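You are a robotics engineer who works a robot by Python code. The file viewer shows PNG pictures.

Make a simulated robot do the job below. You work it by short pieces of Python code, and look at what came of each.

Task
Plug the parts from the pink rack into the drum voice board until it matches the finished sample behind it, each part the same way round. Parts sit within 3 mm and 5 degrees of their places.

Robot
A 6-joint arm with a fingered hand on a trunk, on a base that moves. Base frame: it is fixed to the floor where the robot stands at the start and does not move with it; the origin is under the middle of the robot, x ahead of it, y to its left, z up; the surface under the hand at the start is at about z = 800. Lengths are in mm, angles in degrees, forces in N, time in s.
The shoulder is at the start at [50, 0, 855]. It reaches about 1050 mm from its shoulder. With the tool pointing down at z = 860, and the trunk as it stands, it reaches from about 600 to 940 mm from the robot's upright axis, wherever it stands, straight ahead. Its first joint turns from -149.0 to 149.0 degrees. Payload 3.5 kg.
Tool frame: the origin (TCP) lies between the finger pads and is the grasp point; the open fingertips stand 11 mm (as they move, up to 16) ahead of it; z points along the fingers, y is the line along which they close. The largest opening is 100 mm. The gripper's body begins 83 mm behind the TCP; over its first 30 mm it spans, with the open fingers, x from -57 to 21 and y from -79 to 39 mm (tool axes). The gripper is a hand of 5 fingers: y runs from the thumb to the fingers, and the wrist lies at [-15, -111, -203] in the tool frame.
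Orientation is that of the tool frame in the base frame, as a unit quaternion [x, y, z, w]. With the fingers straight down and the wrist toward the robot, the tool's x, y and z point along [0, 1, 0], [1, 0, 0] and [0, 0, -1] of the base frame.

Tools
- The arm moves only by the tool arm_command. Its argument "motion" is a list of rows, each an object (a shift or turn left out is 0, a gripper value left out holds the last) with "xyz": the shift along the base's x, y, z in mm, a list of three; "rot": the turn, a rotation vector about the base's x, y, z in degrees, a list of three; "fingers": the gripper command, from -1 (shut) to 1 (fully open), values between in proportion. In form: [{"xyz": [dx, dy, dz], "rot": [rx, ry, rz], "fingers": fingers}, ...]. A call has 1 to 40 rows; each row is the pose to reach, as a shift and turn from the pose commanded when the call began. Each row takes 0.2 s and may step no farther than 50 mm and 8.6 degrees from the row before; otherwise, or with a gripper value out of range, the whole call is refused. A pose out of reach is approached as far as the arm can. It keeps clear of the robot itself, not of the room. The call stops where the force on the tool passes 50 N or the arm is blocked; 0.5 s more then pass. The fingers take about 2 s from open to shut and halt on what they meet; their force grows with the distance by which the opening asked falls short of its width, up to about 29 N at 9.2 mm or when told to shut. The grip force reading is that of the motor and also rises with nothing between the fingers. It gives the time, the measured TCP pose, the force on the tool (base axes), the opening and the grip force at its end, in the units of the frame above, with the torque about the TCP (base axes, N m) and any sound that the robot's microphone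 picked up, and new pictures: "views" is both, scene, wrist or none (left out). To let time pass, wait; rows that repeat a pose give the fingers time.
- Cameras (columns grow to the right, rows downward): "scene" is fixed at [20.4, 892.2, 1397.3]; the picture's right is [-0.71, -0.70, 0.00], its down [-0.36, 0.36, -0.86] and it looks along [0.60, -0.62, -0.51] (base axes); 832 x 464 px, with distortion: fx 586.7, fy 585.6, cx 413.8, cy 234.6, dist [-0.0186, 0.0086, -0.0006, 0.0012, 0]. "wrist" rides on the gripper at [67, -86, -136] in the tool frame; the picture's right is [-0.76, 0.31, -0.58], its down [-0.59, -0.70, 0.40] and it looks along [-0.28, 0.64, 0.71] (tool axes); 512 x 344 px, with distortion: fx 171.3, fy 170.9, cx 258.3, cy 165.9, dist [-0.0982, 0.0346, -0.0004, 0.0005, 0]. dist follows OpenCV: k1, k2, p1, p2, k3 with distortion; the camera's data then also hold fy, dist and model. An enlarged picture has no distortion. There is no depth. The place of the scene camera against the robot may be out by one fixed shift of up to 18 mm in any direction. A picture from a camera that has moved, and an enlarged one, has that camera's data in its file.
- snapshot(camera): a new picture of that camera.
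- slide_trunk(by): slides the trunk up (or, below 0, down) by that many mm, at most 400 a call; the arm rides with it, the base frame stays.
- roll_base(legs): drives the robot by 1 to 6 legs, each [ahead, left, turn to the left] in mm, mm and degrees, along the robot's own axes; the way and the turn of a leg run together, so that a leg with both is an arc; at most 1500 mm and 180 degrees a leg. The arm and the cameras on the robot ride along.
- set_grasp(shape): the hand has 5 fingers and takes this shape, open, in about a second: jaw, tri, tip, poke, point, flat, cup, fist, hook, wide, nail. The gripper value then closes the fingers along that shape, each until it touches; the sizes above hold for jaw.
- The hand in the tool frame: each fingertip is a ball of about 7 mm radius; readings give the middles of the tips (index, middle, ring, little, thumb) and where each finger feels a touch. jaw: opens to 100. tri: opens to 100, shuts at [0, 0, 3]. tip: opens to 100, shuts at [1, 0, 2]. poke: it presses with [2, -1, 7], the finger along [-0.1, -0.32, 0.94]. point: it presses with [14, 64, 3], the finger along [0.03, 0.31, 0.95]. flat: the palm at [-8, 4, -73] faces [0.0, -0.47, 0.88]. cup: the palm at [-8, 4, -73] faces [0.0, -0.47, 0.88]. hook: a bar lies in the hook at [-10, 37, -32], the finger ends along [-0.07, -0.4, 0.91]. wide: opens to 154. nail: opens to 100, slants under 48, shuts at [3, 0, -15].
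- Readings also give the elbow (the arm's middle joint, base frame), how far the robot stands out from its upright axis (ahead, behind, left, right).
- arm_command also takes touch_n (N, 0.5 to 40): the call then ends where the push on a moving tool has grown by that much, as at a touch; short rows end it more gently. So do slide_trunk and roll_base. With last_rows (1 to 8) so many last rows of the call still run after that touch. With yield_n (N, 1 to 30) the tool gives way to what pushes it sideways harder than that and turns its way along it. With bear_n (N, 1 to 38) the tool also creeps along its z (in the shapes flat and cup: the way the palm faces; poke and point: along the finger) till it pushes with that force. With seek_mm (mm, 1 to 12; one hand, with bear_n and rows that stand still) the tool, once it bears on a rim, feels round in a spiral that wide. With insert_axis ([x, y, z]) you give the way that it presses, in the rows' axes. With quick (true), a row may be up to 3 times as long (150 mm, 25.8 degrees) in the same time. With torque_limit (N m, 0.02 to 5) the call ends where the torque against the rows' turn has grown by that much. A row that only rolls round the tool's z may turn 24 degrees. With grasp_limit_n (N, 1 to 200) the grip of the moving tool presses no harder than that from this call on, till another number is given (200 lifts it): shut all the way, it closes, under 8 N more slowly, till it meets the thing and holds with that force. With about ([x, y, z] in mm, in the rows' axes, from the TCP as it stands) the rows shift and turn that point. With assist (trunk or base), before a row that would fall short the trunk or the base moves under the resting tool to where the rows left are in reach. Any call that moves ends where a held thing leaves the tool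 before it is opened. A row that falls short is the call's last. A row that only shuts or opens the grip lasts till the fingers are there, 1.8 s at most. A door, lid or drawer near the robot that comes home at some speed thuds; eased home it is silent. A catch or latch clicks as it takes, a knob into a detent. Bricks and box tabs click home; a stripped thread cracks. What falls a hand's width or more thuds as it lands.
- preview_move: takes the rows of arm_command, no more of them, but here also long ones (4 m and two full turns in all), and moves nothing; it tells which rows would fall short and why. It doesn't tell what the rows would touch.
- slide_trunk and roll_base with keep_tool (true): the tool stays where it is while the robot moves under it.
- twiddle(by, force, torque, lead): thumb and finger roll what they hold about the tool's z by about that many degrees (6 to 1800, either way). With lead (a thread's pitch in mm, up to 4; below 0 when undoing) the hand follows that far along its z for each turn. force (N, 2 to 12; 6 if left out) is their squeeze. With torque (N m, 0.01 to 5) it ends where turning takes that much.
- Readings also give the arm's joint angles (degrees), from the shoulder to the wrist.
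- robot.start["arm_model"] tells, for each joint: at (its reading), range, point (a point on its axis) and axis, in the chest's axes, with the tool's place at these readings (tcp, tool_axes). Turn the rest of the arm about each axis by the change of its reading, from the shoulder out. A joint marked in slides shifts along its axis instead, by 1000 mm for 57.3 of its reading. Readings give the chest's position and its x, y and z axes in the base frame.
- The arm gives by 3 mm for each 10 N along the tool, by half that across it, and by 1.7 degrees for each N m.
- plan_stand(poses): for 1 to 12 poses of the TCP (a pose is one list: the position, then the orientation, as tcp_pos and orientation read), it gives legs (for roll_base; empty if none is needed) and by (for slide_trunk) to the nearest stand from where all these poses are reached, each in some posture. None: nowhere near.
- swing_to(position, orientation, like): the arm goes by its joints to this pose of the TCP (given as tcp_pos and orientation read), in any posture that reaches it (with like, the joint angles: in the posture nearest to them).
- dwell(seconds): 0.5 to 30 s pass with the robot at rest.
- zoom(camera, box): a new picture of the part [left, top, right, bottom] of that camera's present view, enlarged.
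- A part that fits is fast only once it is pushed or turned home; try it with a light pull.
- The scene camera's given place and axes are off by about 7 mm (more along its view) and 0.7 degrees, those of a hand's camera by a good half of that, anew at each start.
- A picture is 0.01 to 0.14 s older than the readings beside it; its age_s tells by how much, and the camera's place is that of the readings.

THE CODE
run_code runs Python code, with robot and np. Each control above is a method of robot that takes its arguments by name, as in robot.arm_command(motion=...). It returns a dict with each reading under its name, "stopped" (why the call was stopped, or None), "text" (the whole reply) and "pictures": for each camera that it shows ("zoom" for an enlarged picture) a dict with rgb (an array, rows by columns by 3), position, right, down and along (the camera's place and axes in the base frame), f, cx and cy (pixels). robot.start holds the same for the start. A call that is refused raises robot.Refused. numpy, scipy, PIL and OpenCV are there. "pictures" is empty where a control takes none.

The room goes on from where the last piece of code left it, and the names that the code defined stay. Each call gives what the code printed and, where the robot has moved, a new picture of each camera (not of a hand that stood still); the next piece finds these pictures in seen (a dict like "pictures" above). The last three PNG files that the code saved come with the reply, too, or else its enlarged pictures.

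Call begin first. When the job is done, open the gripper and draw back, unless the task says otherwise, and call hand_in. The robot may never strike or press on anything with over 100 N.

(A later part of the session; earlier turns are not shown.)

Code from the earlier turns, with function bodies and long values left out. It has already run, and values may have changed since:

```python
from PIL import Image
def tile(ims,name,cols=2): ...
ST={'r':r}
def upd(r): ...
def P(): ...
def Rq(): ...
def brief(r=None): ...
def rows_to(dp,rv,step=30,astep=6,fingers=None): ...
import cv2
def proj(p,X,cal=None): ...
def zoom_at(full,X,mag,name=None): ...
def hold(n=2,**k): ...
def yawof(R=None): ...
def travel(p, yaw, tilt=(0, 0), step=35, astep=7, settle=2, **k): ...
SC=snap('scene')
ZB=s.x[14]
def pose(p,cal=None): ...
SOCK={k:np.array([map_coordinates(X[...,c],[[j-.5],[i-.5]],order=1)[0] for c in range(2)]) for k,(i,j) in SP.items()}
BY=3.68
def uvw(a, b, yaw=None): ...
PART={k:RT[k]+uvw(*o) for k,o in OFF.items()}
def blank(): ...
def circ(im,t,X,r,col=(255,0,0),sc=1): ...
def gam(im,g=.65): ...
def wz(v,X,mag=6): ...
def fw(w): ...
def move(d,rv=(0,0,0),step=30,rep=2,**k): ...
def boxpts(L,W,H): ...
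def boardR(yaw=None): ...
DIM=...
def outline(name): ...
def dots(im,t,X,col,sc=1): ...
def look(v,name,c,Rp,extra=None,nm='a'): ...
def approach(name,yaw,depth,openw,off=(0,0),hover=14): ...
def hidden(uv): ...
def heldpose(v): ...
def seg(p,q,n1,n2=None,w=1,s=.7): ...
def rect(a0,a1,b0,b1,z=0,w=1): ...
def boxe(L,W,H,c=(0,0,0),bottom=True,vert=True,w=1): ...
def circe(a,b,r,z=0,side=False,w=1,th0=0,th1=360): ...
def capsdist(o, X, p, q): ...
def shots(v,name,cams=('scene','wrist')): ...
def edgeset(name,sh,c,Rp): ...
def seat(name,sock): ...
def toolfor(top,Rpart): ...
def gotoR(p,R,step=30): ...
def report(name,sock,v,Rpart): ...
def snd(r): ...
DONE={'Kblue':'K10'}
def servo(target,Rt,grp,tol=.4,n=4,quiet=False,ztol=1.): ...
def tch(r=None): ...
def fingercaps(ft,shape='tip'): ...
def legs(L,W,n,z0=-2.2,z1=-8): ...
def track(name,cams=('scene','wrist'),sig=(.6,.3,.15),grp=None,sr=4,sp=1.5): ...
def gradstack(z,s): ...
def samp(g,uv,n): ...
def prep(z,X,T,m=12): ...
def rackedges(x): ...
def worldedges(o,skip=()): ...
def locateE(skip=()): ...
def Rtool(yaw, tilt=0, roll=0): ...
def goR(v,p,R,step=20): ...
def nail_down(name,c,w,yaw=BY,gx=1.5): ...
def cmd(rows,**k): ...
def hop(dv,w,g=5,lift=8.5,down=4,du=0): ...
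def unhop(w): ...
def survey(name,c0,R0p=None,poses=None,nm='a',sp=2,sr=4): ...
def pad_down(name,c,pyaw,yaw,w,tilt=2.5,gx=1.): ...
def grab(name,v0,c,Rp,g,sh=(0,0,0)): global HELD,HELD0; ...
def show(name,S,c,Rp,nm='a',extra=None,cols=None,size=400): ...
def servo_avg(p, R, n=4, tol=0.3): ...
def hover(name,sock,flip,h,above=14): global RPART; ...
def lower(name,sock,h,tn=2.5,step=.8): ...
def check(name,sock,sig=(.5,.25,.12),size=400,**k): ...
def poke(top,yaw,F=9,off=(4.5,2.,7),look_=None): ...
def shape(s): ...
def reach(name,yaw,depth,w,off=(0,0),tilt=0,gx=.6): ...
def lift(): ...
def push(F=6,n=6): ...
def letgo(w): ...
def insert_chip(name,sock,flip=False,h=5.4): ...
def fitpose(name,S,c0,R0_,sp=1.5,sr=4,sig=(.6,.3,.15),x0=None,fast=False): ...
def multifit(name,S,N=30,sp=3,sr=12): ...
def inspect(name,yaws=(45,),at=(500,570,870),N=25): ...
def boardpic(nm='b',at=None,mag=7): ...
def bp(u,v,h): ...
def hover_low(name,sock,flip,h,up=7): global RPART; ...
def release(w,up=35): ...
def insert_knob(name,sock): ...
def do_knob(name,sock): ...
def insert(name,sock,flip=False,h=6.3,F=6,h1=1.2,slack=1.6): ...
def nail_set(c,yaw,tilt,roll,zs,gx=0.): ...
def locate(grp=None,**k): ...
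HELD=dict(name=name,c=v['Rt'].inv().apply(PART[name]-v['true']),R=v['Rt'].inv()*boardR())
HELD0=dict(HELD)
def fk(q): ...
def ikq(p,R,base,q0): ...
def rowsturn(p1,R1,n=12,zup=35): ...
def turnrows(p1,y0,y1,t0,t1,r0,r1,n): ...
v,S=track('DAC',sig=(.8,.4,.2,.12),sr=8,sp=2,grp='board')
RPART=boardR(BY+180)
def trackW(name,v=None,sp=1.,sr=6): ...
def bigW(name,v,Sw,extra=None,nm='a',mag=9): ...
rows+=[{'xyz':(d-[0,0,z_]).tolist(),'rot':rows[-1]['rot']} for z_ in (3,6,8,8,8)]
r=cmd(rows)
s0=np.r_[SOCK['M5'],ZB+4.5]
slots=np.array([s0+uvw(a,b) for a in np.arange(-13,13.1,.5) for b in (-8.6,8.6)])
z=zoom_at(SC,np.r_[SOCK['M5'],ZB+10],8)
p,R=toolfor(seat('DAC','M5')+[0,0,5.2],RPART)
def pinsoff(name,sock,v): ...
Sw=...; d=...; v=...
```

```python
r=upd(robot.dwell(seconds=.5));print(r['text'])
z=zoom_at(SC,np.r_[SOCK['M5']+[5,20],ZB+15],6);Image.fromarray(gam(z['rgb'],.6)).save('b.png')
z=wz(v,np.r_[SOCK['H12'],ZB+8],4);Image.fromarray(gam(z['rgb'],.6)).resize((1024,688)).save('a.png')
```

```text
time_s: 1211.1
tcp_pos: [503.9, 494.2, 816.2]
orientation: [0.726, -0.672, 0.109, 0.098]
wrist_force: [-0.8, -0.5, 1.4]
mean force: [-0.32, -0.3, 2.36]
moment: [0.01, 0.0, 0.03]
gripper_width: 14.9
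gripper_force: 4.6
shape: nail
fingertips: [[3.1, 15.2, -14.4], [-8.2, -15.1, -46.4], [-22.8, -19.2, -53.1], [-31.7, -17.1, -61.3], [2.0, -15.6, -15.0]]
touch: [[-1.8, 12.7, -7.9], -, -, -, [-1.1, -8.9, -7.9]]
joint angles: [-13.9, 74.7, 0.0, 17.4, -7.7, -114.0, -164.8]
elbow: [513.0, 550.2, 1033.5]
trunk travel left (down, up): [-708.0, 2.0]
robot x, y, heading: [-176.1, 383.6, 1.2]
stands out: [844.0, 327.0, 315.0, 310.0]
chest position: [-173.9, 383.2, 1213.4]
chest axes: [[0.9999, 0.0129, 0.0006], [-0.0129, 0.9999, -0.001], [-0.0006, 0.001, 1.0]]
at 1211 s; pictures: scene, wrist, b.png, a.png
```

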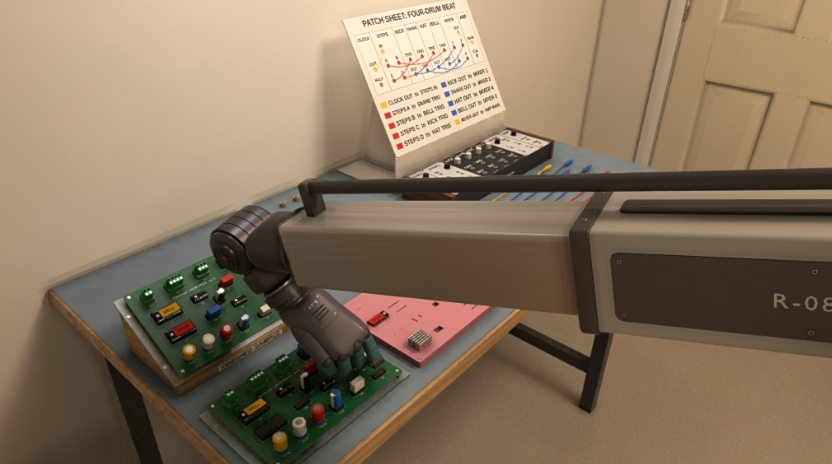

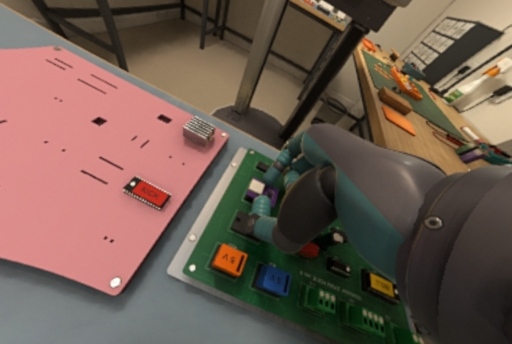

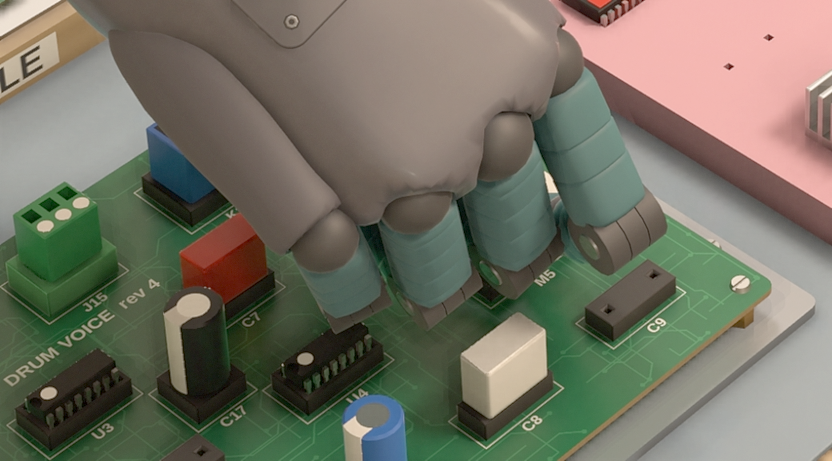

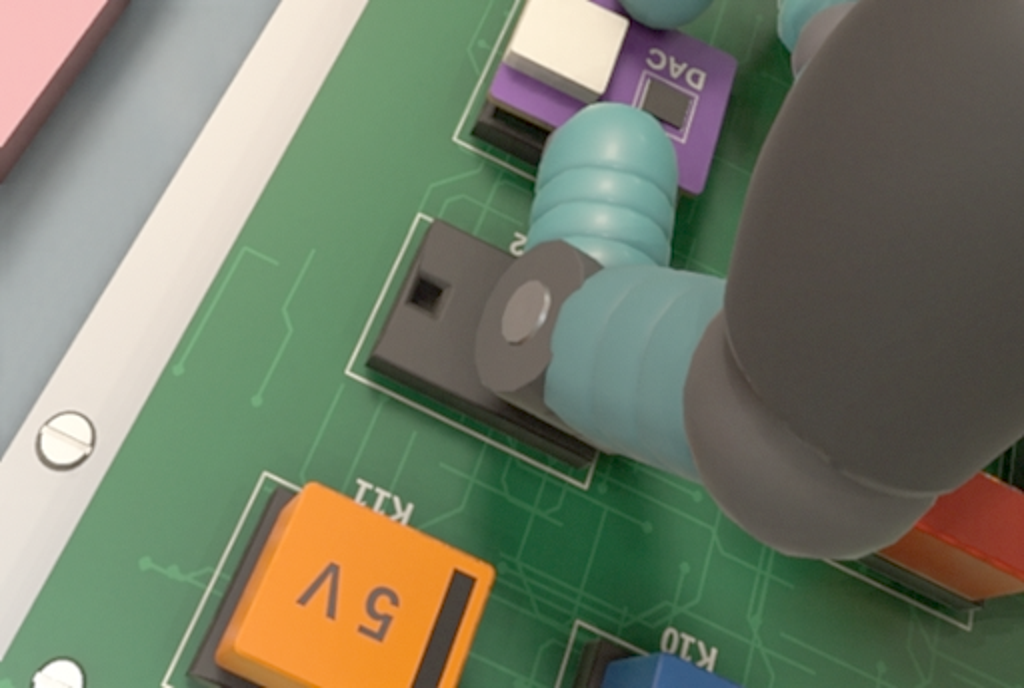

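```python
z=zoom_at(SC,np.r_[SOCK['M5']+[5,20],ZB+15],6);o,Rc,s_=pose(z)
for nm_,uv_,tx in (('index',(612,240),6),('middle',(520,265),-11),('ring',(432,298),-27),('little',(355,305),-42)):
    d=Rc@np.array([(uv_[0]-z['cx'])/z['f']/s_,(uv_[1]-z['cy'])/z['f']/s_,1]);ot=v['Rt'].inv().apply(o-v['true']);dt=v['Rt'].inv().apply(d);t_=(tx-ot[0])/dt[0]
    print(nm_,(ot+t_*dt).round(1),(o+t_*d).round(1))
Ms=[];Fs=[]
for i in range(12):
    r=upd(robot.arm_command(motion=[{}]));Ms.append(r['moment']);Fs.append(r['wrist_force'])
print(np.mean(Ms,0),np.std(Ms,0),np.mean(Fs,0),np.std(Fs,0),r['time_s'],brief())
```

```text
index [  6.   35.4 -18.8] [468.4 488.4 834.9]
middle [-11.   22.4 -20. ] [480.1 506.  831.2]
ring [-27.    7.7 -15.2] [493.6 521.  821.9]
little [-42.    1.9 -27.5] [497.9 539.3 829.4]
[0.013 0.03  0.   ] [0.022 0.018 0.025] [-0.092 -0.425  2.5  ] [0.35  0.625 0.383] 1214.8 t=1214.8 p=[503.9, 494.2, 816.1] rpy=[16.85, 0.22, -175.38] F=[-0.5, -0.1, 3.1] w=14.7 gf=5.3 stop=None
at 1215 s; pictures: scene, wrist, 3641_zoom.png
```

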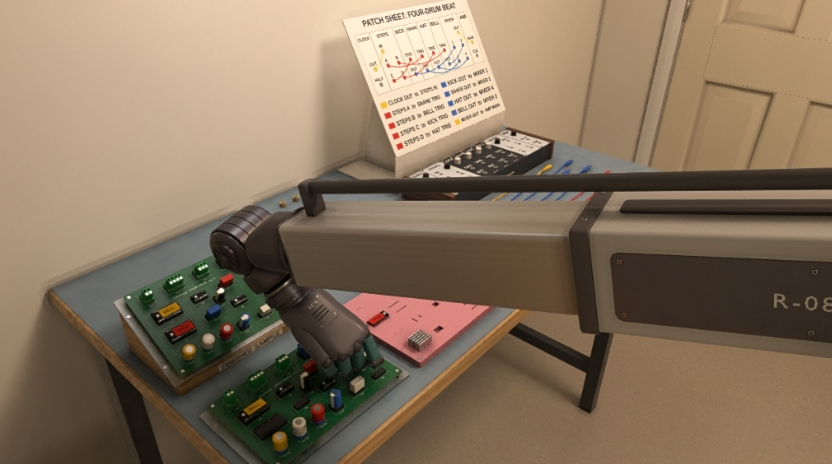

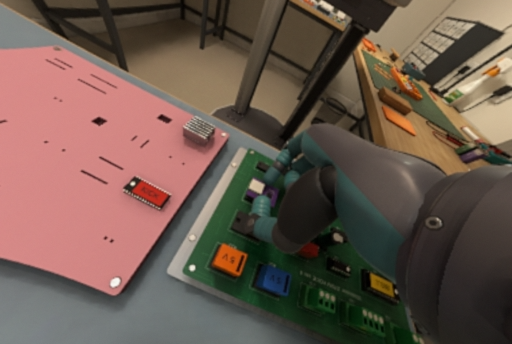

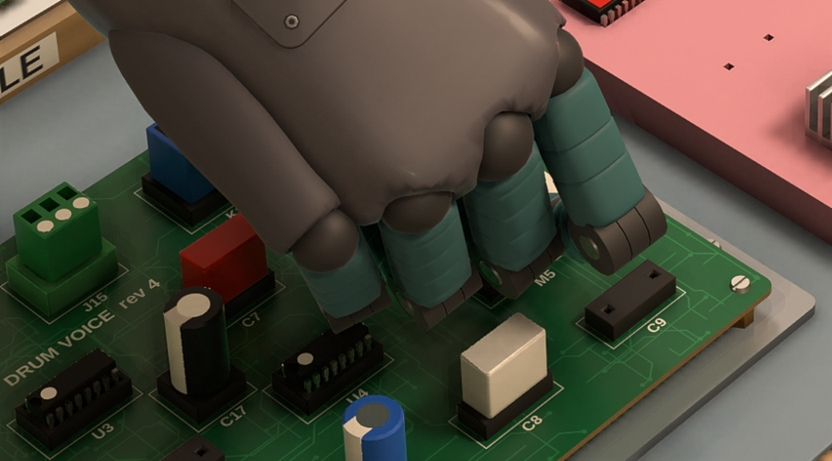

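```python
r=move([0,0,3],step=1.5,rep=2);Ms0=[];Fs0=[]
for i in range(10):
    r=upd(robot.arm_command(motion=[{}]));Ms0.append(r['moment']);Fs0.append(r['wrist_force'])
print(np.mean(Ms0,0),np.mean(Fs0,0),brief())
dM=np.mean(Ms,0)-np.mean(Ms0,0);dF=np.mean(Fs,0)-np.mean(Fs0,0);print(dM,dF,'r',-dM[1]/dF[2]*1000,dM[0]/dF[2]*1000)
v,Sw=trackW('DAC');report('DAC','M5',v,RPART);print(v['true'])
bigW('DAC',v,Sw,slots)
z=zoom_at(SC,np.r_[SOCK['M5']+[-10,20],ZB+10],12);Image.fromarray(gam(z['rgb'],.5)).save('b.png')
```

```text
[ 0.008 -0.002  0.009] [-0.15  0.05 -0.11] t=1218.7 p=[502.7, 493.8, 816.3] rpy=[17.02, 0.39, -175.52] F=[-0.2, 0.9, -0.4] w=14.8 gf=5.1 stop=None
[ 0.005  0.032 -0.009] [ 0.058 -0.475  2.61 ] r -12.260536398467439 2.043422733077906
c [ 1.67  0.95 -8.93] [-1.  -8.9 -1.5] -447 n 10 0.011 ['touch: [[-1.5, 13.2, -7.1], -, -, -, [-0.8, -9.6, -8.6]]']
top off [0.25 0.13 6.98] pins off [0.26 0.36] rot [ 2.9 -0.2 -0.2] F [-0.2, 0.9, -0.4] w 14.8 None
[504.192 491.606 816.328]
at 1219 s; pictures: scene, wrist, a.png, b.png
```

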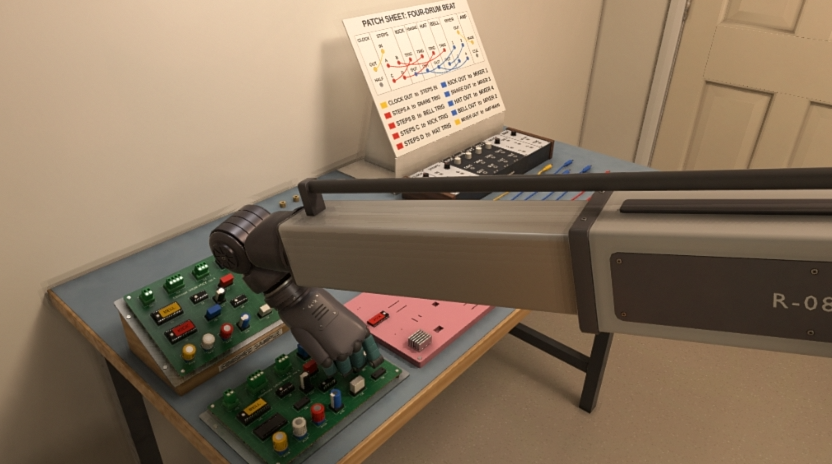

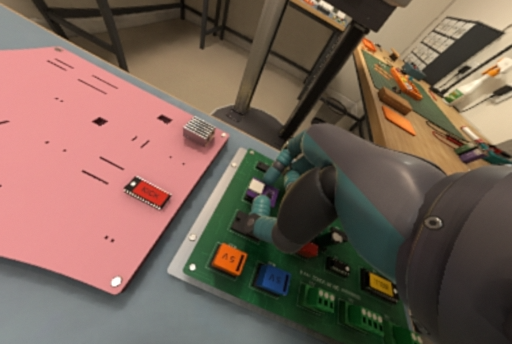

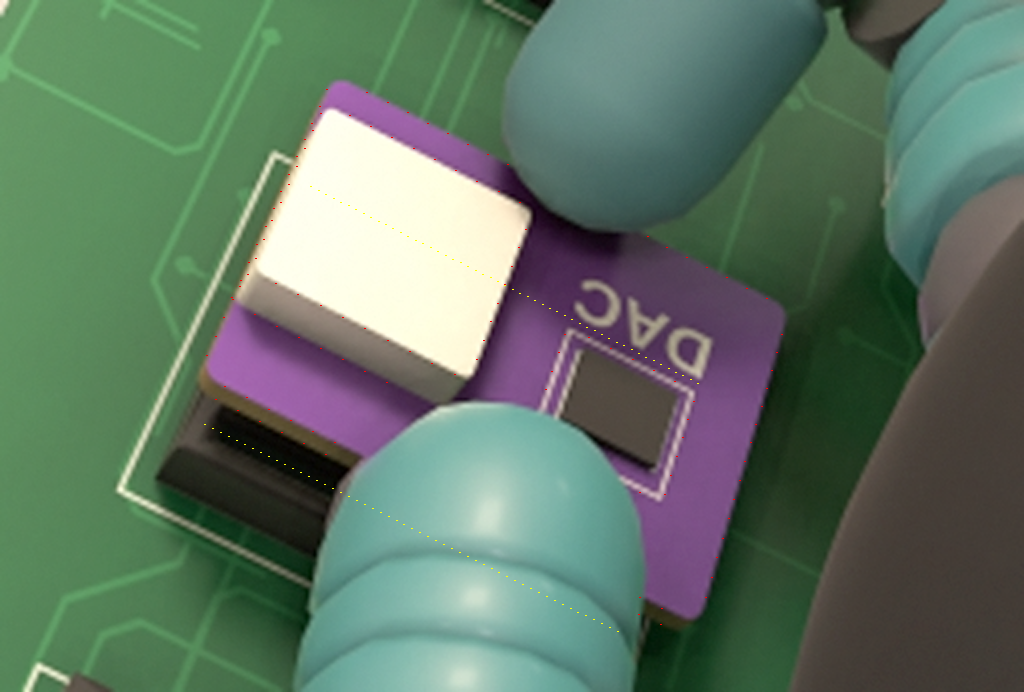

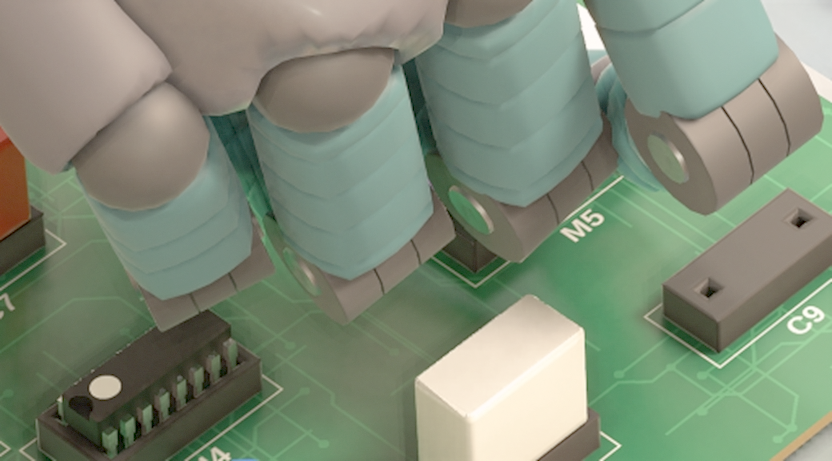

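```python
def rectify(z,c,hw=(22,17),ppm=14):
    a=np.arange(-hw[0],hw[0],1/ppm);b=np.arange(hw[1],-hw[1],-1/ppm);A_,B_=np.meshgrid(a,b)
    X=c+A_[...,None]*uvw(1,0)+B_[...,None]*uvw(0,1);uv=proj(z,X).astype(np.float32)
    im=cv2.remap(gam(z['rgb'],.6),uv[...,0],uv[...,1],cv2.INTER_CUBIC)
    for x_ in range(-20,21,5):
        for y_ in range(-15,16,5): cv2.circle(im,(int((x_+hw[0])*ppm),int((hw[1]-y_)*ppm)),1,(255,0,0),-1)
    return im
ims=[]
for zz in (ZB,ZB+4.5):
    for z in (S[0]['z'],S[1]['z']): ims.append(rectify(z,np.r_[SOCK['M5'],zz]))
tile(ims,'a',2)
```

```text
at 1219 s; pictures: a.png
```

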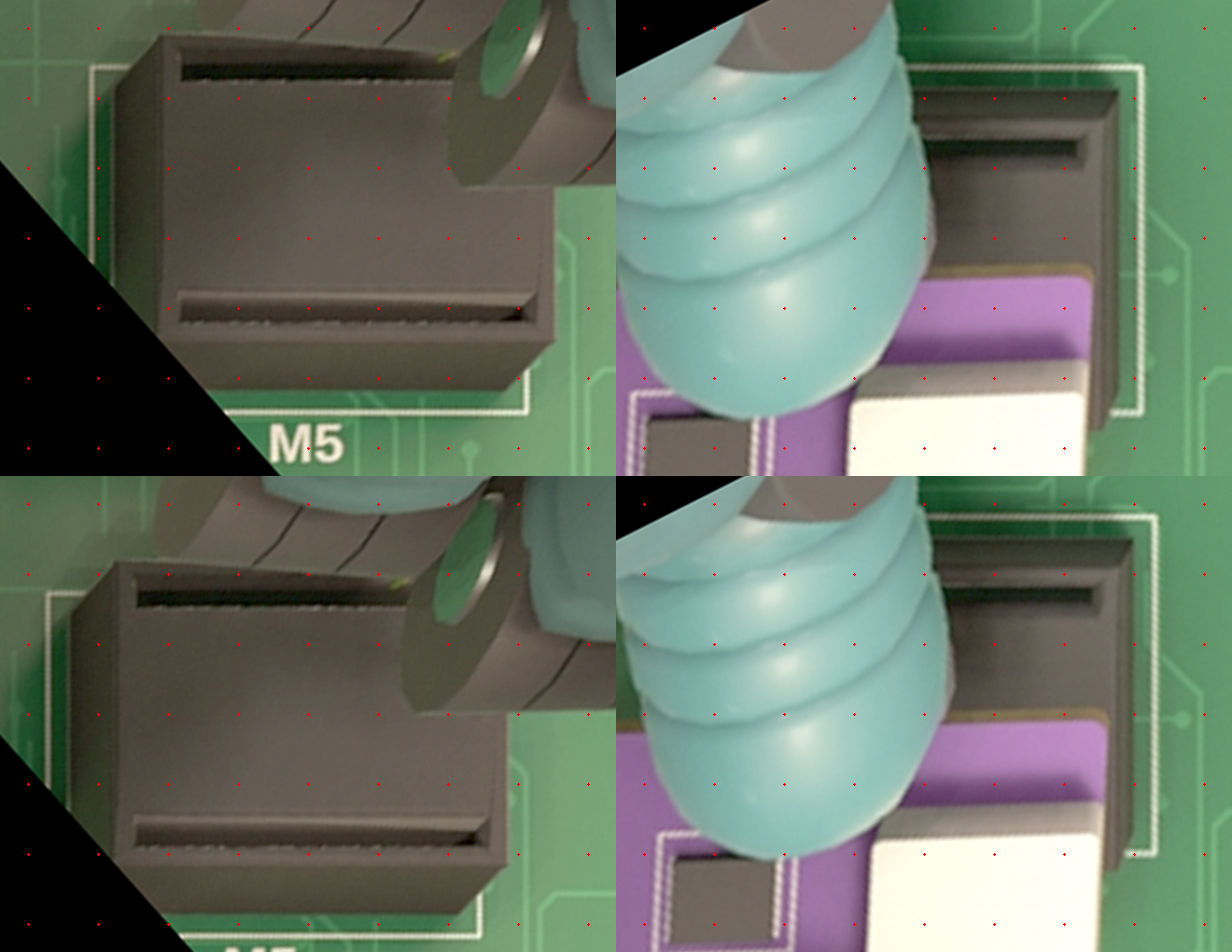

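```python
def avgFM(n=5):
    Ms=[];Fs=[]
    for i in range(n):
        r=upd(robot.arm_command(motion=[{}]));Ms.append(r['moment']);Fs.append(r['wrist_force'])
    return np.mean(Fs,0),np.mean(Ms,0)
for i in range(4):
    r=move([0,0,-1.2],step=2,rep=2);F_,M_=avgFM(3);v,Sw=trackW('DAC');report('DAC','M5',v,RPART);print('   z',v['true'].round(2),P(),'F',F_.round(2),'M',M_.round(3),ST['r']['joint angles'][5])
    if F_[2]>3: break
bigW('DAC',v,Sw,slots)
z=zoom_at(SC,np.r_[SOCK['M5']+[-10,20],ZB+10],12);Image.fromarray(gam(z['rgb'],.5)).save('b.png')
```

```text
c [ 1.7   0.94 -8.9 ] [-0.6 -9.4 -1.7] -442 n 10 0.012 ['touch: [[-1.4, 12.9, -8.0], -, -, -, [-0.9, -9.5, -8.4]]']
top off [ 0.28 -0.48  6.24] pins off [ 0.26 -0.27] rot [ 2.5  0.3 -0.5] F [-0.4, 0.1, 0.8] w 14.8 None
   z [503.58 491.56 815.61] [503.3 494.  815.3] F [ 0.   -0.1   0.73] M [ 0.003  0.017 -0.017] -113.9
c [ 1.78  0.82 -9.05] [ 0.  -9.2 -1.7] -446 n 10 0.012 ['touch: [[-1.6, 12.8, -7.9], -, -, -, [-1.3, -9.2, -8.1]]']
top off [ 0.22 -0.22  6.17] pins off [ 0.21 -0.08] rot [ 1.8  0.1 -0.5] F [-0.6, -0.5, 1.9] w 14.9 None
   z [503.7  491.67 815.37] [503.4 494.1 815.1] F [-0.6  -0.13  2.5 ] M [0.013 0.01  0.03 ] -113.9
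c [ 1.87  0.66 -9.23] [ 1.7 -9.5 -1.7] -466 n 11 0.006 ['touch: [[-2.1, 13.8, -8.3], -, -, -, [-1.1, -8.3, -8.4]]']
top off [ 0.17 -0.04  5.67] pins off [ 0.14 -0.02] rot [ 0.2  0.3 -0.7] F [-1.1, -0.4, 4.6] w 15.3 None
   z [503.73 491.75 814.67] [502.7 494.2 814.6] F [-0.67 -0.27  4.23] M [ 0.013 -0.003 -0.003] -113.9
at 1224 s; pictures: scene, wrist, a.png, b.png
```

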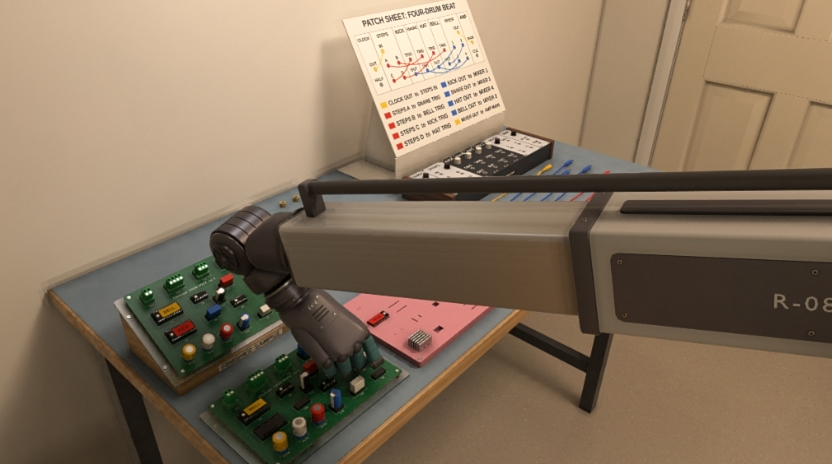

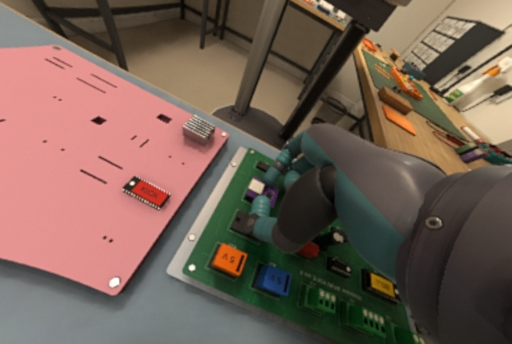

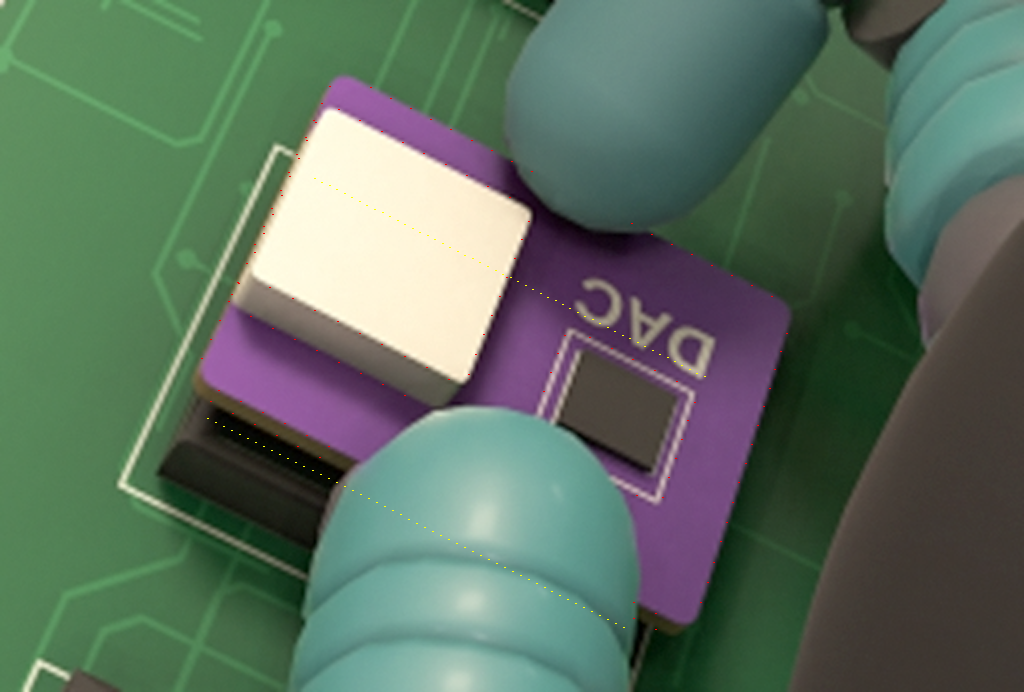

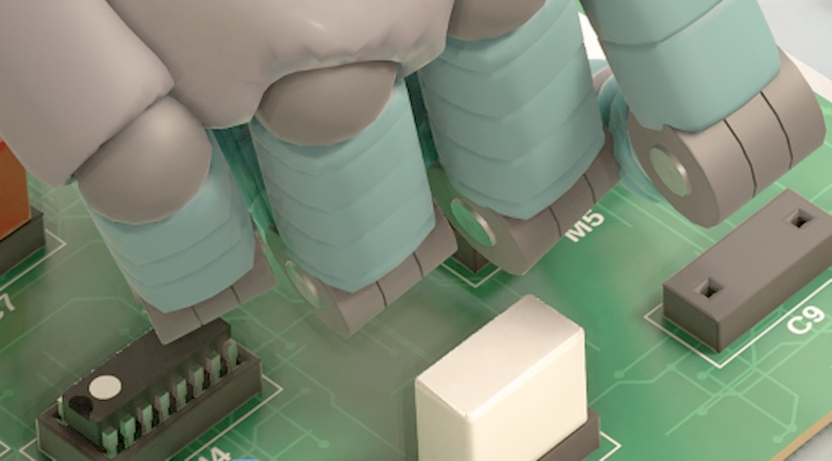

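```python
r=move([0,0,1.6],step=2,rep=1)
for i in range(4):
    r=move(uvw(.15,.6),step=2,rep=2);F_,M_=avgFM(2);v,Sw=trackW('DAC');report('DAC','M5',v,RPART);print('   z',v['true'].round(2),P(),'F',F_.round(2),'M',M_.round(3),ST['r']['joint angles'][5],tch())
    e,h,rv=pinsoff('DAC','M5',v)
    if h<5.2 or F_[2]<.7: break
bigW('DAC',v,Sw,slots)
```

```text
c [ 1.8   0.45 -9.16] [ 2.1 -9.2 -1.1] -457 n 11 0.006 ['touch: [[-1.9, 12.5, -7.9], -, -, -, [-1.3, -9.6, -8.0]]']
top off [0.26 0.09 5.88] pins off [0.25 0.08] rot [-0.2  0.1 -0.1] F [-0.3, 0.4, 1.2] w 14.9 None
   z [503.67 491.61 814.97] [502.7 494.  814.9] F [-0.3   0.15  1.45] M [ 0.005 -0.015 -0.03 ] -113.9 ['touch: [[-1.9, 12.5, -7.9], -, -, -, [-1.3, -9.6, -8.0]]']
c [ 1.55  0.29 -8.75] [ 3.5 -9.9 -0.6] -466 n 10 0.012 ['touch: [[-1.9, 12.1, -8.3], -, -, -, [-0.8, -9.9, -8.3]]']
top off [0.71 1.27 5.16] pins off [0.65 1.14] rot [-1.6  0.8  0.3] F [-0.8, -0.5, -0.9] w 14.6 None
   z [504.73 491.11 814.71] [504.6 493.9 814.9] F [-0.1  -0.55  0.  ] M [ 0.005 -0.02   0.01 ] -113.9 ['touch: [[-1.9, 12.1, -8.3], -, -, -, [-0.8, -9.9, -8.3]]']
at 1227 s; pictures: scene, wrist, a.png
```

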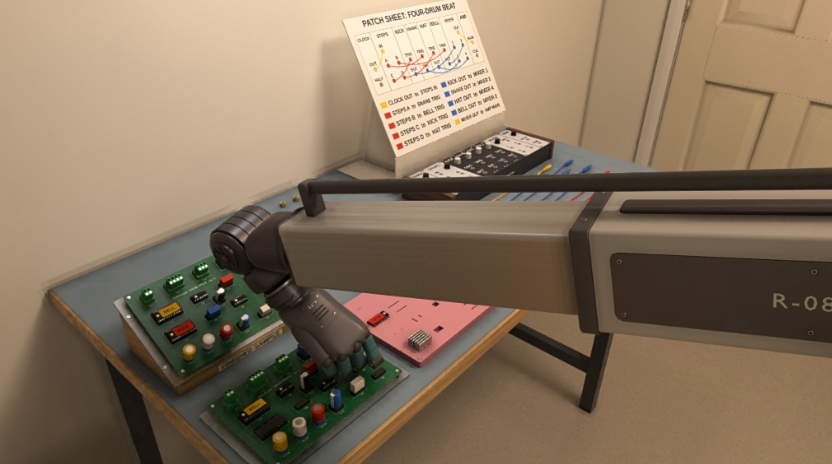

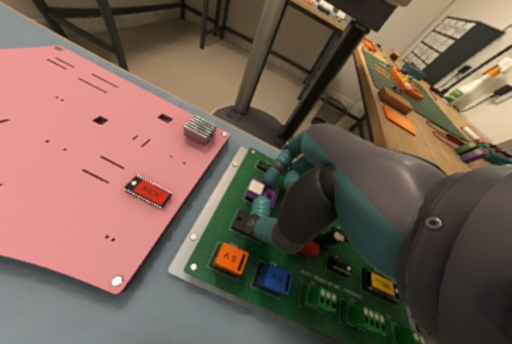

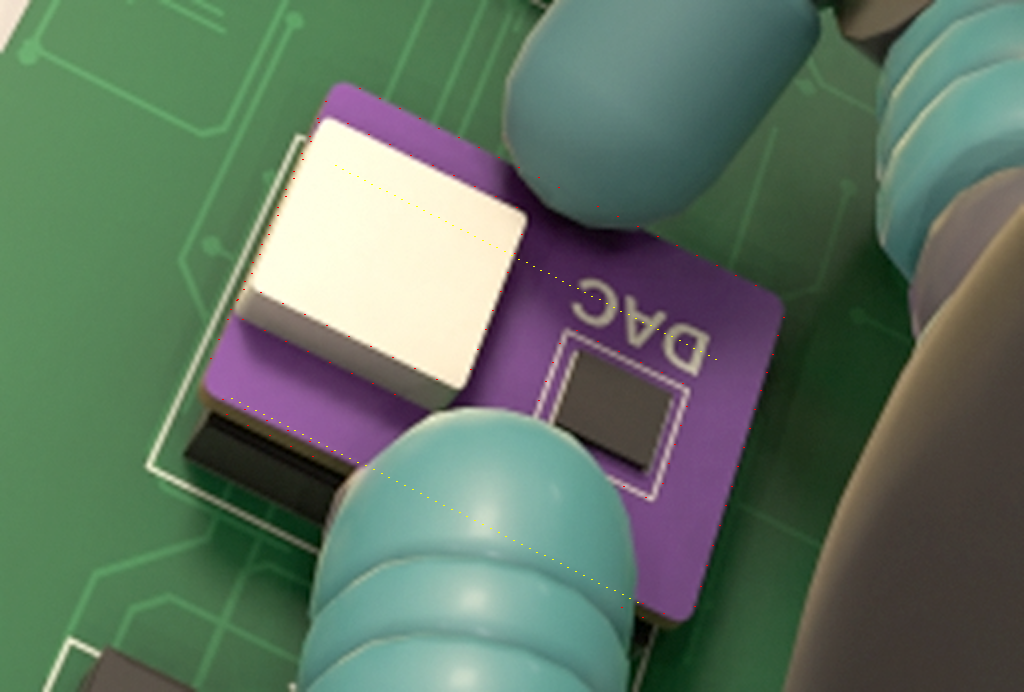

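```python
for i in range(5):
    r=move([0,0,-1.2],step=2,rep=2);hd=tch();F_,M_=avgFM(2);v,Sw=trackW('DAC');report('DAC','M5',v,RPART);print('   z',v['true'].round(2),P(),'F',F_.round(2),'M',M_.round(3),ST['r']['joint angles'][5],hd)
    if F_[2]>2.2: break
bigW('DAC',v,Sw,slots)
```

```text
c [ 1.37  0.53 -8.67] [ 3.6 -7.4 -0.7] -550 n 10 0.008 ['touch: [[-1.7, 11.3, -8.2], -, -, -, [-1.2, -10.3, -8.3]]']
top off [0.42 1.36 4.07] pins off [0.56 1.22] rot [-1.8 -1.8  0.2] F [-0.5, -0.3, -0.1] w 14.6 None
   z [505.05 491.27 813.76] [504.1 493.7 813.7] F [-0.9  -0.05 -0.35] M [0.01  0.025 0.   ] -113.8 ['touch: [[-2.1, 12.2, -7.9], -, -, -, [-0.4, -9.9, -7.5]]']
c [ 1.32  0.86 -8.91] [ 1.9 -2.7 -0.1] -505 n 9 0.007 ['touch: [[0.1, 12.3, -7.7], -, -, -, [0.0, -9.0, -8.4]]']
top off [0.23 0.84 3.54] pins off [0.75 0.83] rot [-0.1 -6.5  0.9] F [1.9, 2.0, 1.9] w 14.6 None
   z [504.83 491.33 813.  ] [504.  493.1 813.4] F [1.45 2.3  1.15] M [-0.035  0.01  -0.03 ] -113.8 ['touch: [[0.5, 12.9, -7.5], -, -, -, [-0.4, -9.1, -8.2]]']
c [ 1.33  0.89 -8.92] [ 2.1 -2.7 -0.2] -520 n 9 0.006 ['touch: [[-0.4, 12.1, -7.9], -, -, -, [-1.4, -8.3, -8.0]]']
top off [0.15 0.74 3.4 ] pins off [0.67 0.72] rot [-0.3 -6.5  0.7] F [3.0, 2.6, 3.1] w 14.6 None
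   z [504.76 491.4  812.86] [503.9 493.1 813.3] F [2.5 2.8 3. ] M [-0.06   0.015 -0.04 ] -113.8 ['touch: [[0.4, 12.7, -8.0], -, -, -, [-1.8, -9.4, -7.9]]']
at 1231 s; pictures: scene, wrist, a.png
```

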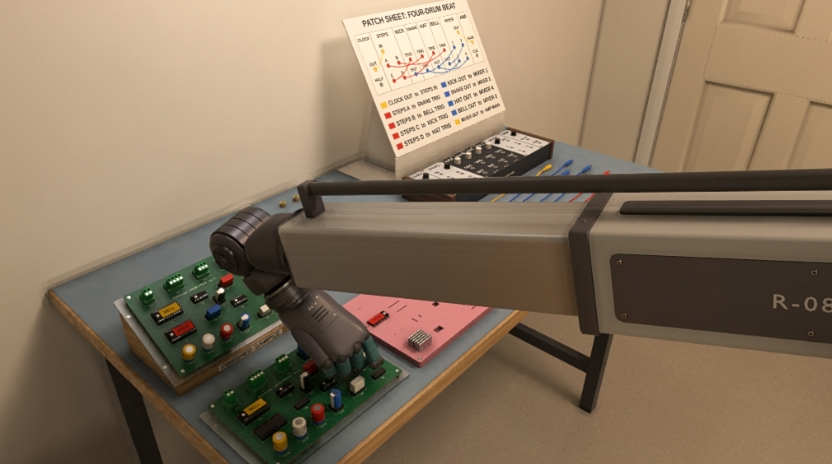

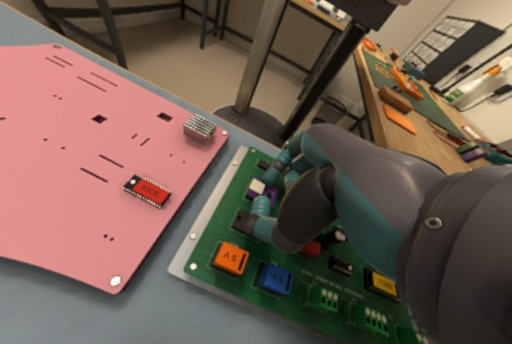

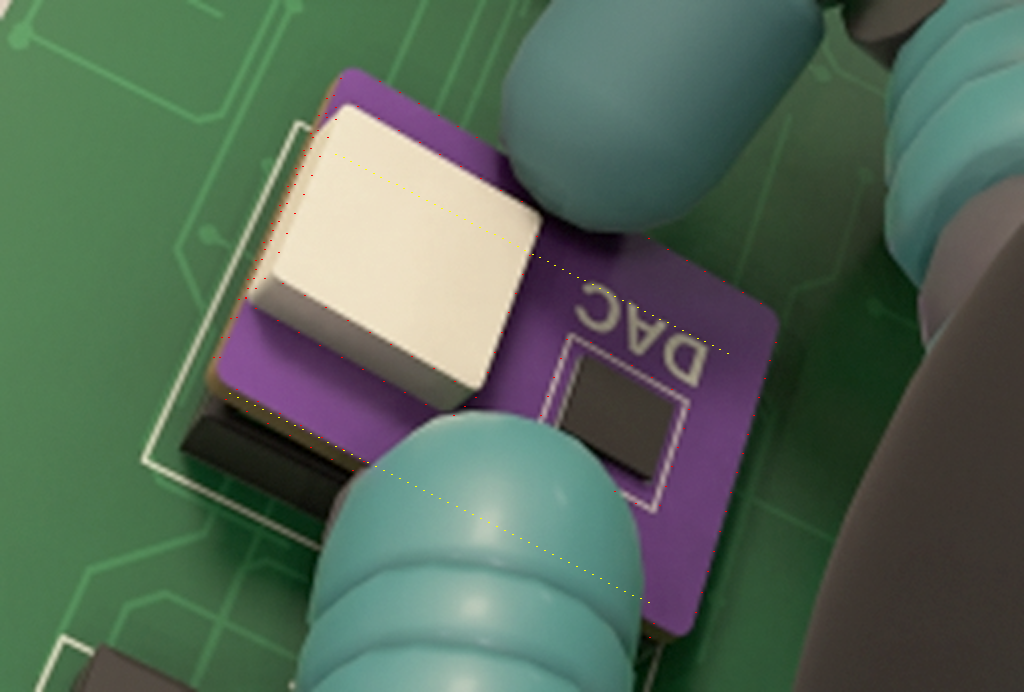

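```python
r=cmd([{'xyz':[0,0,1.5]},{'xyz':[.5,1.1,1.5]},{'xyz':[.5,1.1,1.5]},{'xyz':[.5,1.1,1.5]}]);v,Sw=trackW('DAC');report('DAC','M5',v,RPART)
for i in range(4):
    r=move([0,0,-1.2],step=2,rep=2);hd=tch();F_,M_=avgFM(2);v,Sw=trackW('DAC');report('DAC','M5',v,RPART);print('   z',v['true'].round(2),P(),'F',F_.round(2),'M',M_.round(3),hd)
    if F_[2]>2.2: break
bigW('DAC',v,Sw,slots)
```

```text
c [ 1.37  1.16 -8.84] [ 0.9 -3.1 -0.2] -512 n 9 0.007 ['touch: [[-0.1, 13.5, -8.1], -, -, -, [-0.9, -9.1, -7.4]]']
top off [0.06 0.75 3.58] pins off [0.55 0.82] rot [ 0.9 -6.1  0.9] F [-0.2, 1.1, -0.1] w 14.6 None
c [ 2.19  0.88 -8.95] [ 1.6 -9.6 -1.4] -445 n 9 0.006 ['touch: [[-0.9, 13.2, -6.7], -, -, -, [-0.9, -8.7, -7.8]]']
top off [0.24 1.21 2.43] pins off [0.21 1.23] rot [ 0.2  0.5 -0.2] F [-1.0, -2.4, 1.8] w 14.5 None
   z [505.16 492.16 811.61] [504.8 494.6 811.5] F [-1.55 -2.5   1.55] M [0.015 0.02  0.04 ] ['touch: [[-0.8, 12.6, -7.1], -, -, -, [-0.8, -8.8, -7.9]]', 'heard: snap']
c [ 2.21  0.83 -8.89] [ 1.7 -9.4 -1.3] -451 n 9 0.009 ['touch: [[-1.4, 13.2, -7.3], -, -, -, [0.3, -9.0, -7.8]]']
top off [0.25 1.16 2.31] pins off [0.22 1.18] rot [ 0.2  0.3 -0.2] F [0.4, -2.8, 3.5] w 14.5 None
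   z [505.06 492.19 811.53] [504.7 494.7 811.4] F [ 1.2 -3.1  3.1] M [0.04  0.035 0.015] ['touch: [[-1.1, 13.5, -8.6], -, -, -, [0.2, -9.0, -7.8]]']
at 1234 s; pictures: scene, wrist, a.png
```

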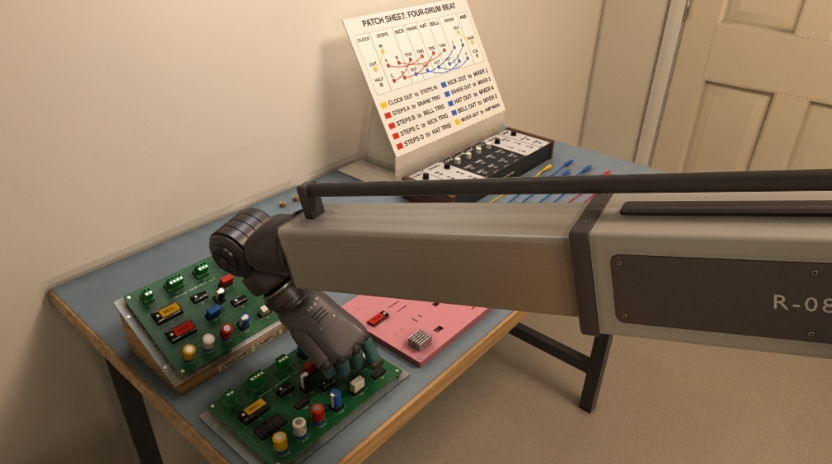

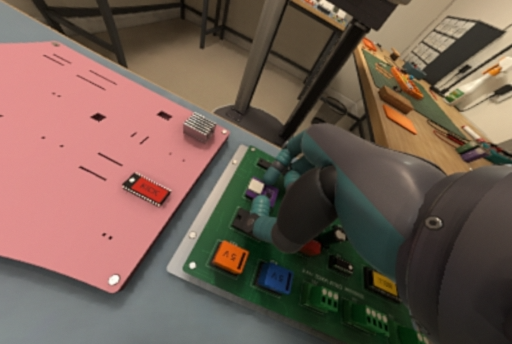

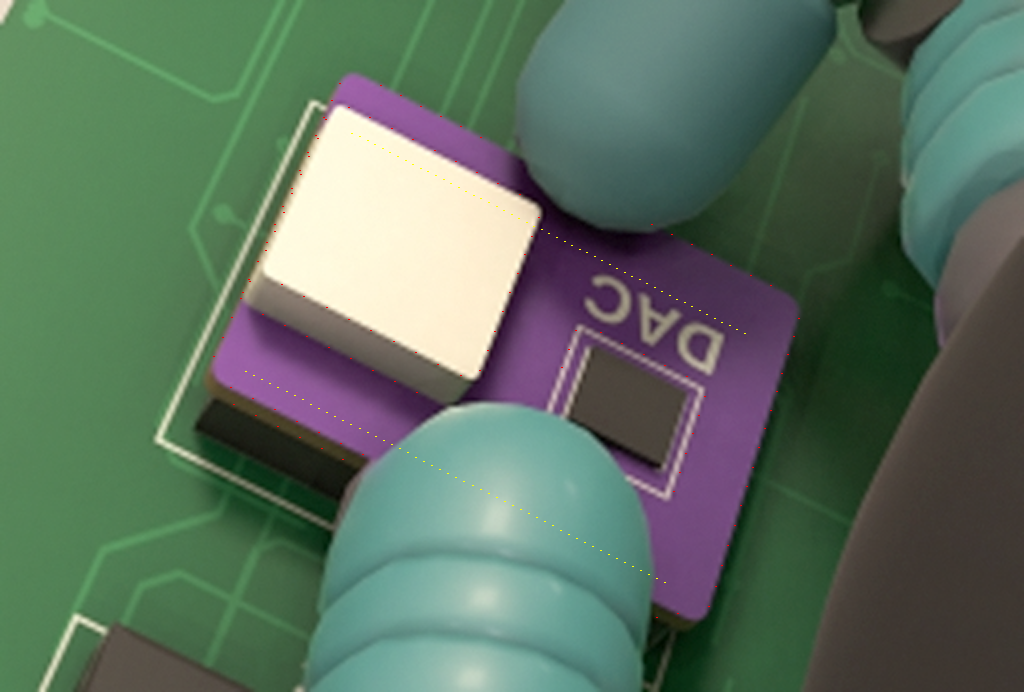

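```python
r=move([0,-.7,1.3],step=3,rep=2);print(brief())
r=cmd([{'fingers':fw(22)}]);r=hold(2);print(brief(),tch(),r['fingertips'][0],r['fingertips'][4])
r=cmd([{'fingers':fw(28)}]);r=hold(2);print(brief(),tch(),r['fingertips'][0],r['fingertips'][4])
v=locate('board');z=wz(v,seat('DAC','M5'),7);Image.fromarray(gam(z['rgb'],.8)).save('a.png')
```

```text
t=1234.8 p=[504.8, 494.6, 811.5] rpy=[16.94, 0.29, -175.37] F=[-0.6, -1.7, 1.1] w=14.5 gf=4.9 stop=None
t=1236.8 p=[505.1, 494.8, 811.3] rpy=[17.01, 0.23, -175.54] F=[-0.2, -0.6, 0.0] w=22.6 gf=0.2 stop=None [] [3.3, 18.6, -13.7] [2.6, -19.2, -15.1]
t=1237.9 p=[505.0, 494.7, 811.3] rpy=[17.01, 0.23, -175.54] F=[-1.3, -0.3, 0.4] w=28.6 gf=0.0 stop=None ['touch: [-, -, -, -, [-1.1, -22.7, -7.3]]'] [3.4, 22.2, -14.1] [2.4, -22.0, -14.7]
at 1238 s; pictures: scene, wrist, a.png
```

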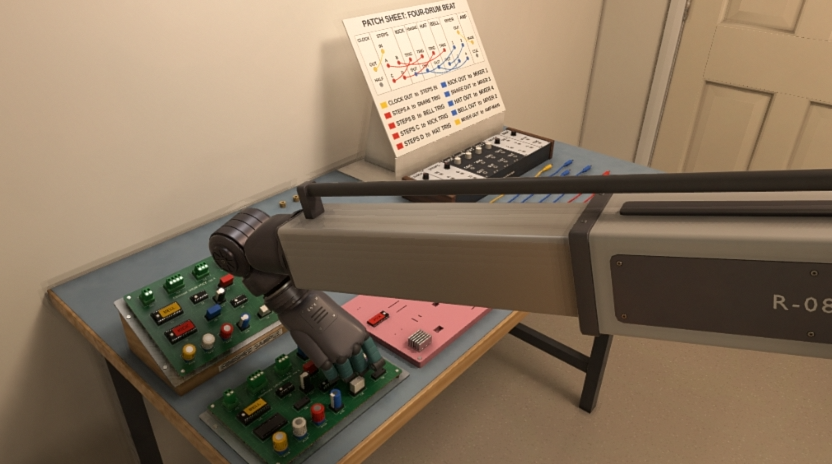

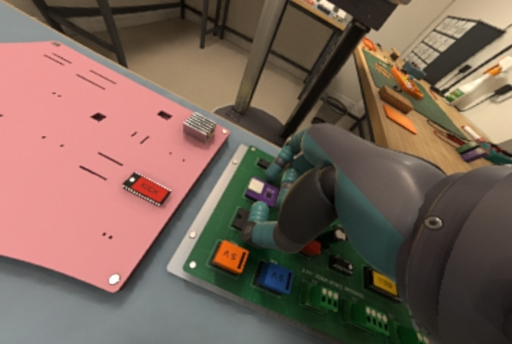

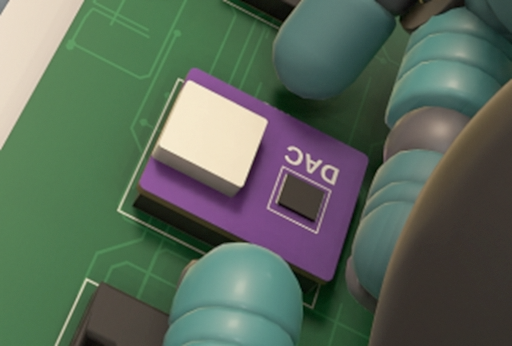

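```python
DONE['DAC']='M5'
r=move([0,0,6],step=2,rep=0,touch_n=4);print(brief(),tch())
Q=Rtool(BY+180,8,8)*Rq().inv();r=move([0,0,36],rv=Q.as_rotvec(degrees=True),step=6,rep=1);print(brief(),r['joint angles'])
r=cmd(turnrows([515,470,866],yawof()%360,94,8,0,8,0,14));print(brief())
travel((520,420,866),BY);print(brief())
boardpic('b','M5',7)
zs_=zoom_at(SC,np.array([690,560,865]),5);Image.fromarray(gam(zs_['rgb'],.8)).save('a.png')
```

```text
t=1238.8 p=[504.0, 494.8, 816.7] rpy=[16.94, 0.32, -175.53] F=[-0.4, 0.7, -0.6] w=28.7 gf=0.1 stop=None []
t=1240.3 p=[504.1, 495.3, 855.2] rpy=[8.23, 7.69, -176.11] F=[-0.3, 0.0, -0.9] w=29.2 gf=0.1 stop=None [-12.0, 78.6, 0.0, 15.0, -2.3, -108.7, -168.2]
t=1243.5 p=[516.0, 468.5, 864.3] rpy=[-0.23, -0.11, 93.9] F=[0.3, -0.3, -0.6] w=29.2 gf=0.0 stop=None
t=1246.7 p=[518.9, 420.5, 866.2] rpy=[0.4, -0.09, 3.4] F=[-0.5, 0.3, -0.6] w=29.2 gf=0.1 stop=None
at 1247 s; pictures: scene, wrist, b.png, a.png
```

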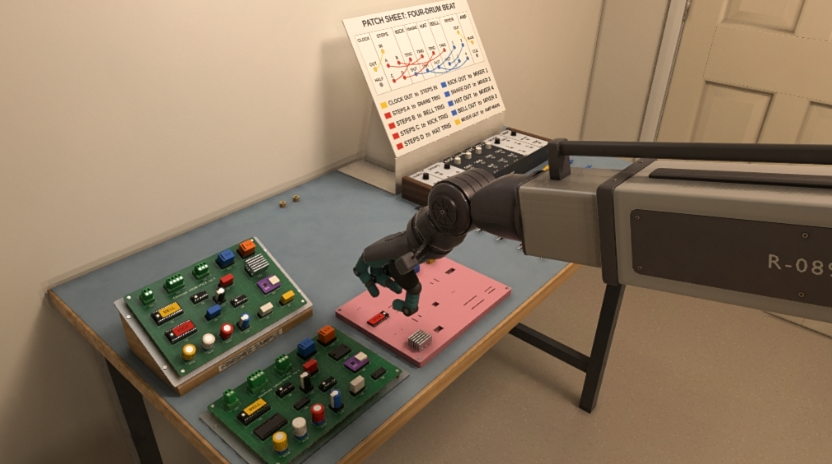

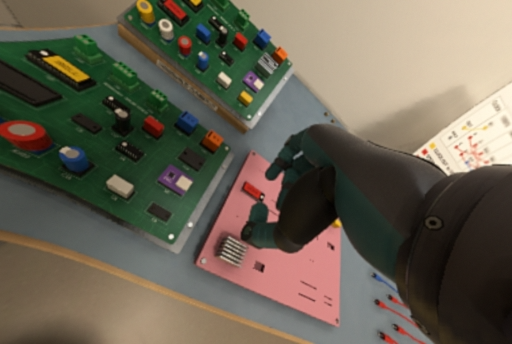

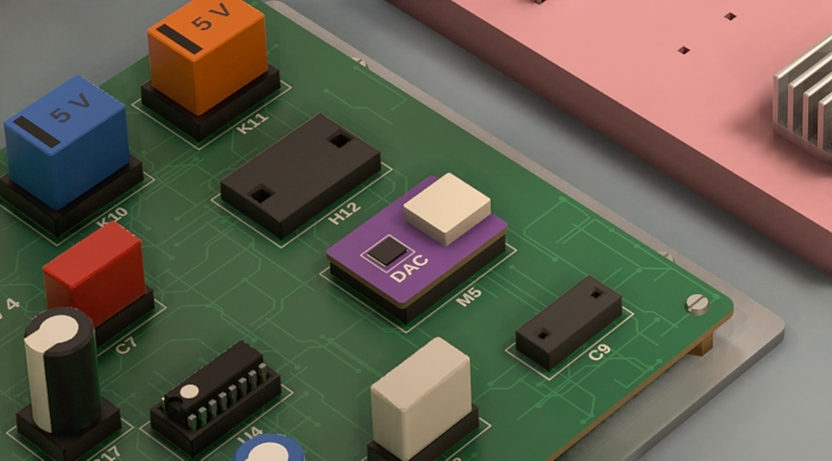

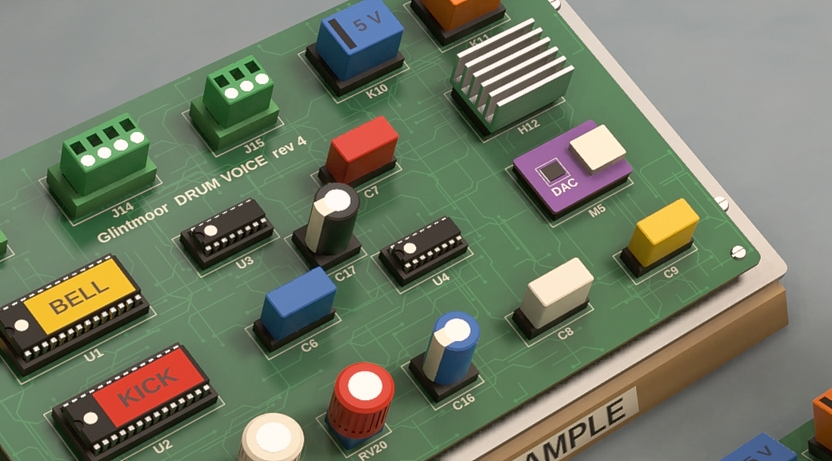

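```python
r=cmd([{'fingers':fw(25)}]);print(r['gripper_width'],r['shape'])
v0=nail_down('KICK',PART['KICK'],25)
look(v0,'KICK',PART['KICK'],boardR(),nm='a');print(v0['n'],v0['rms'],ST['r']['fingertips'])
```

```text
24.9 nail
servo 2 err [0.41 0.05 0.06] [-0.21 -0.09  0.15] n 9 0.017
t=1254.5 p=[555.8, 404.3, 806.5] rpy=[-0.04, -1.13, 3.65] F=[-0.1, -0.4, 1.4] w=24.8 gf=0.0 stop=stopped in ro ['touch: [[5.5, 19.0, -4.9], -, -, -, -]']
t=1255.3 p=[556.1, 404.3, 806.2] rpy=[0.04, -1.22, 3.65] F=[-0.1, 0.7, 3.8] w=24.7 gf=0.0 stop=None ['touch: [[5.9, 18.9, -6.7], -, -, -, -]']
[0.727 0.098 0.313] [ 0.18  -1.183  3.531] 7
7 0.012087391687060745 [[2.3, 19.2, -14.3], [-9.1, -12.0, -32.8], [-23.5, -16.5, -41.6], [-32.8, -15.6, -48.7], [2.3, -20.0, -16.0]]
at 1255 s; pictures: scene, wrist, a.png
```

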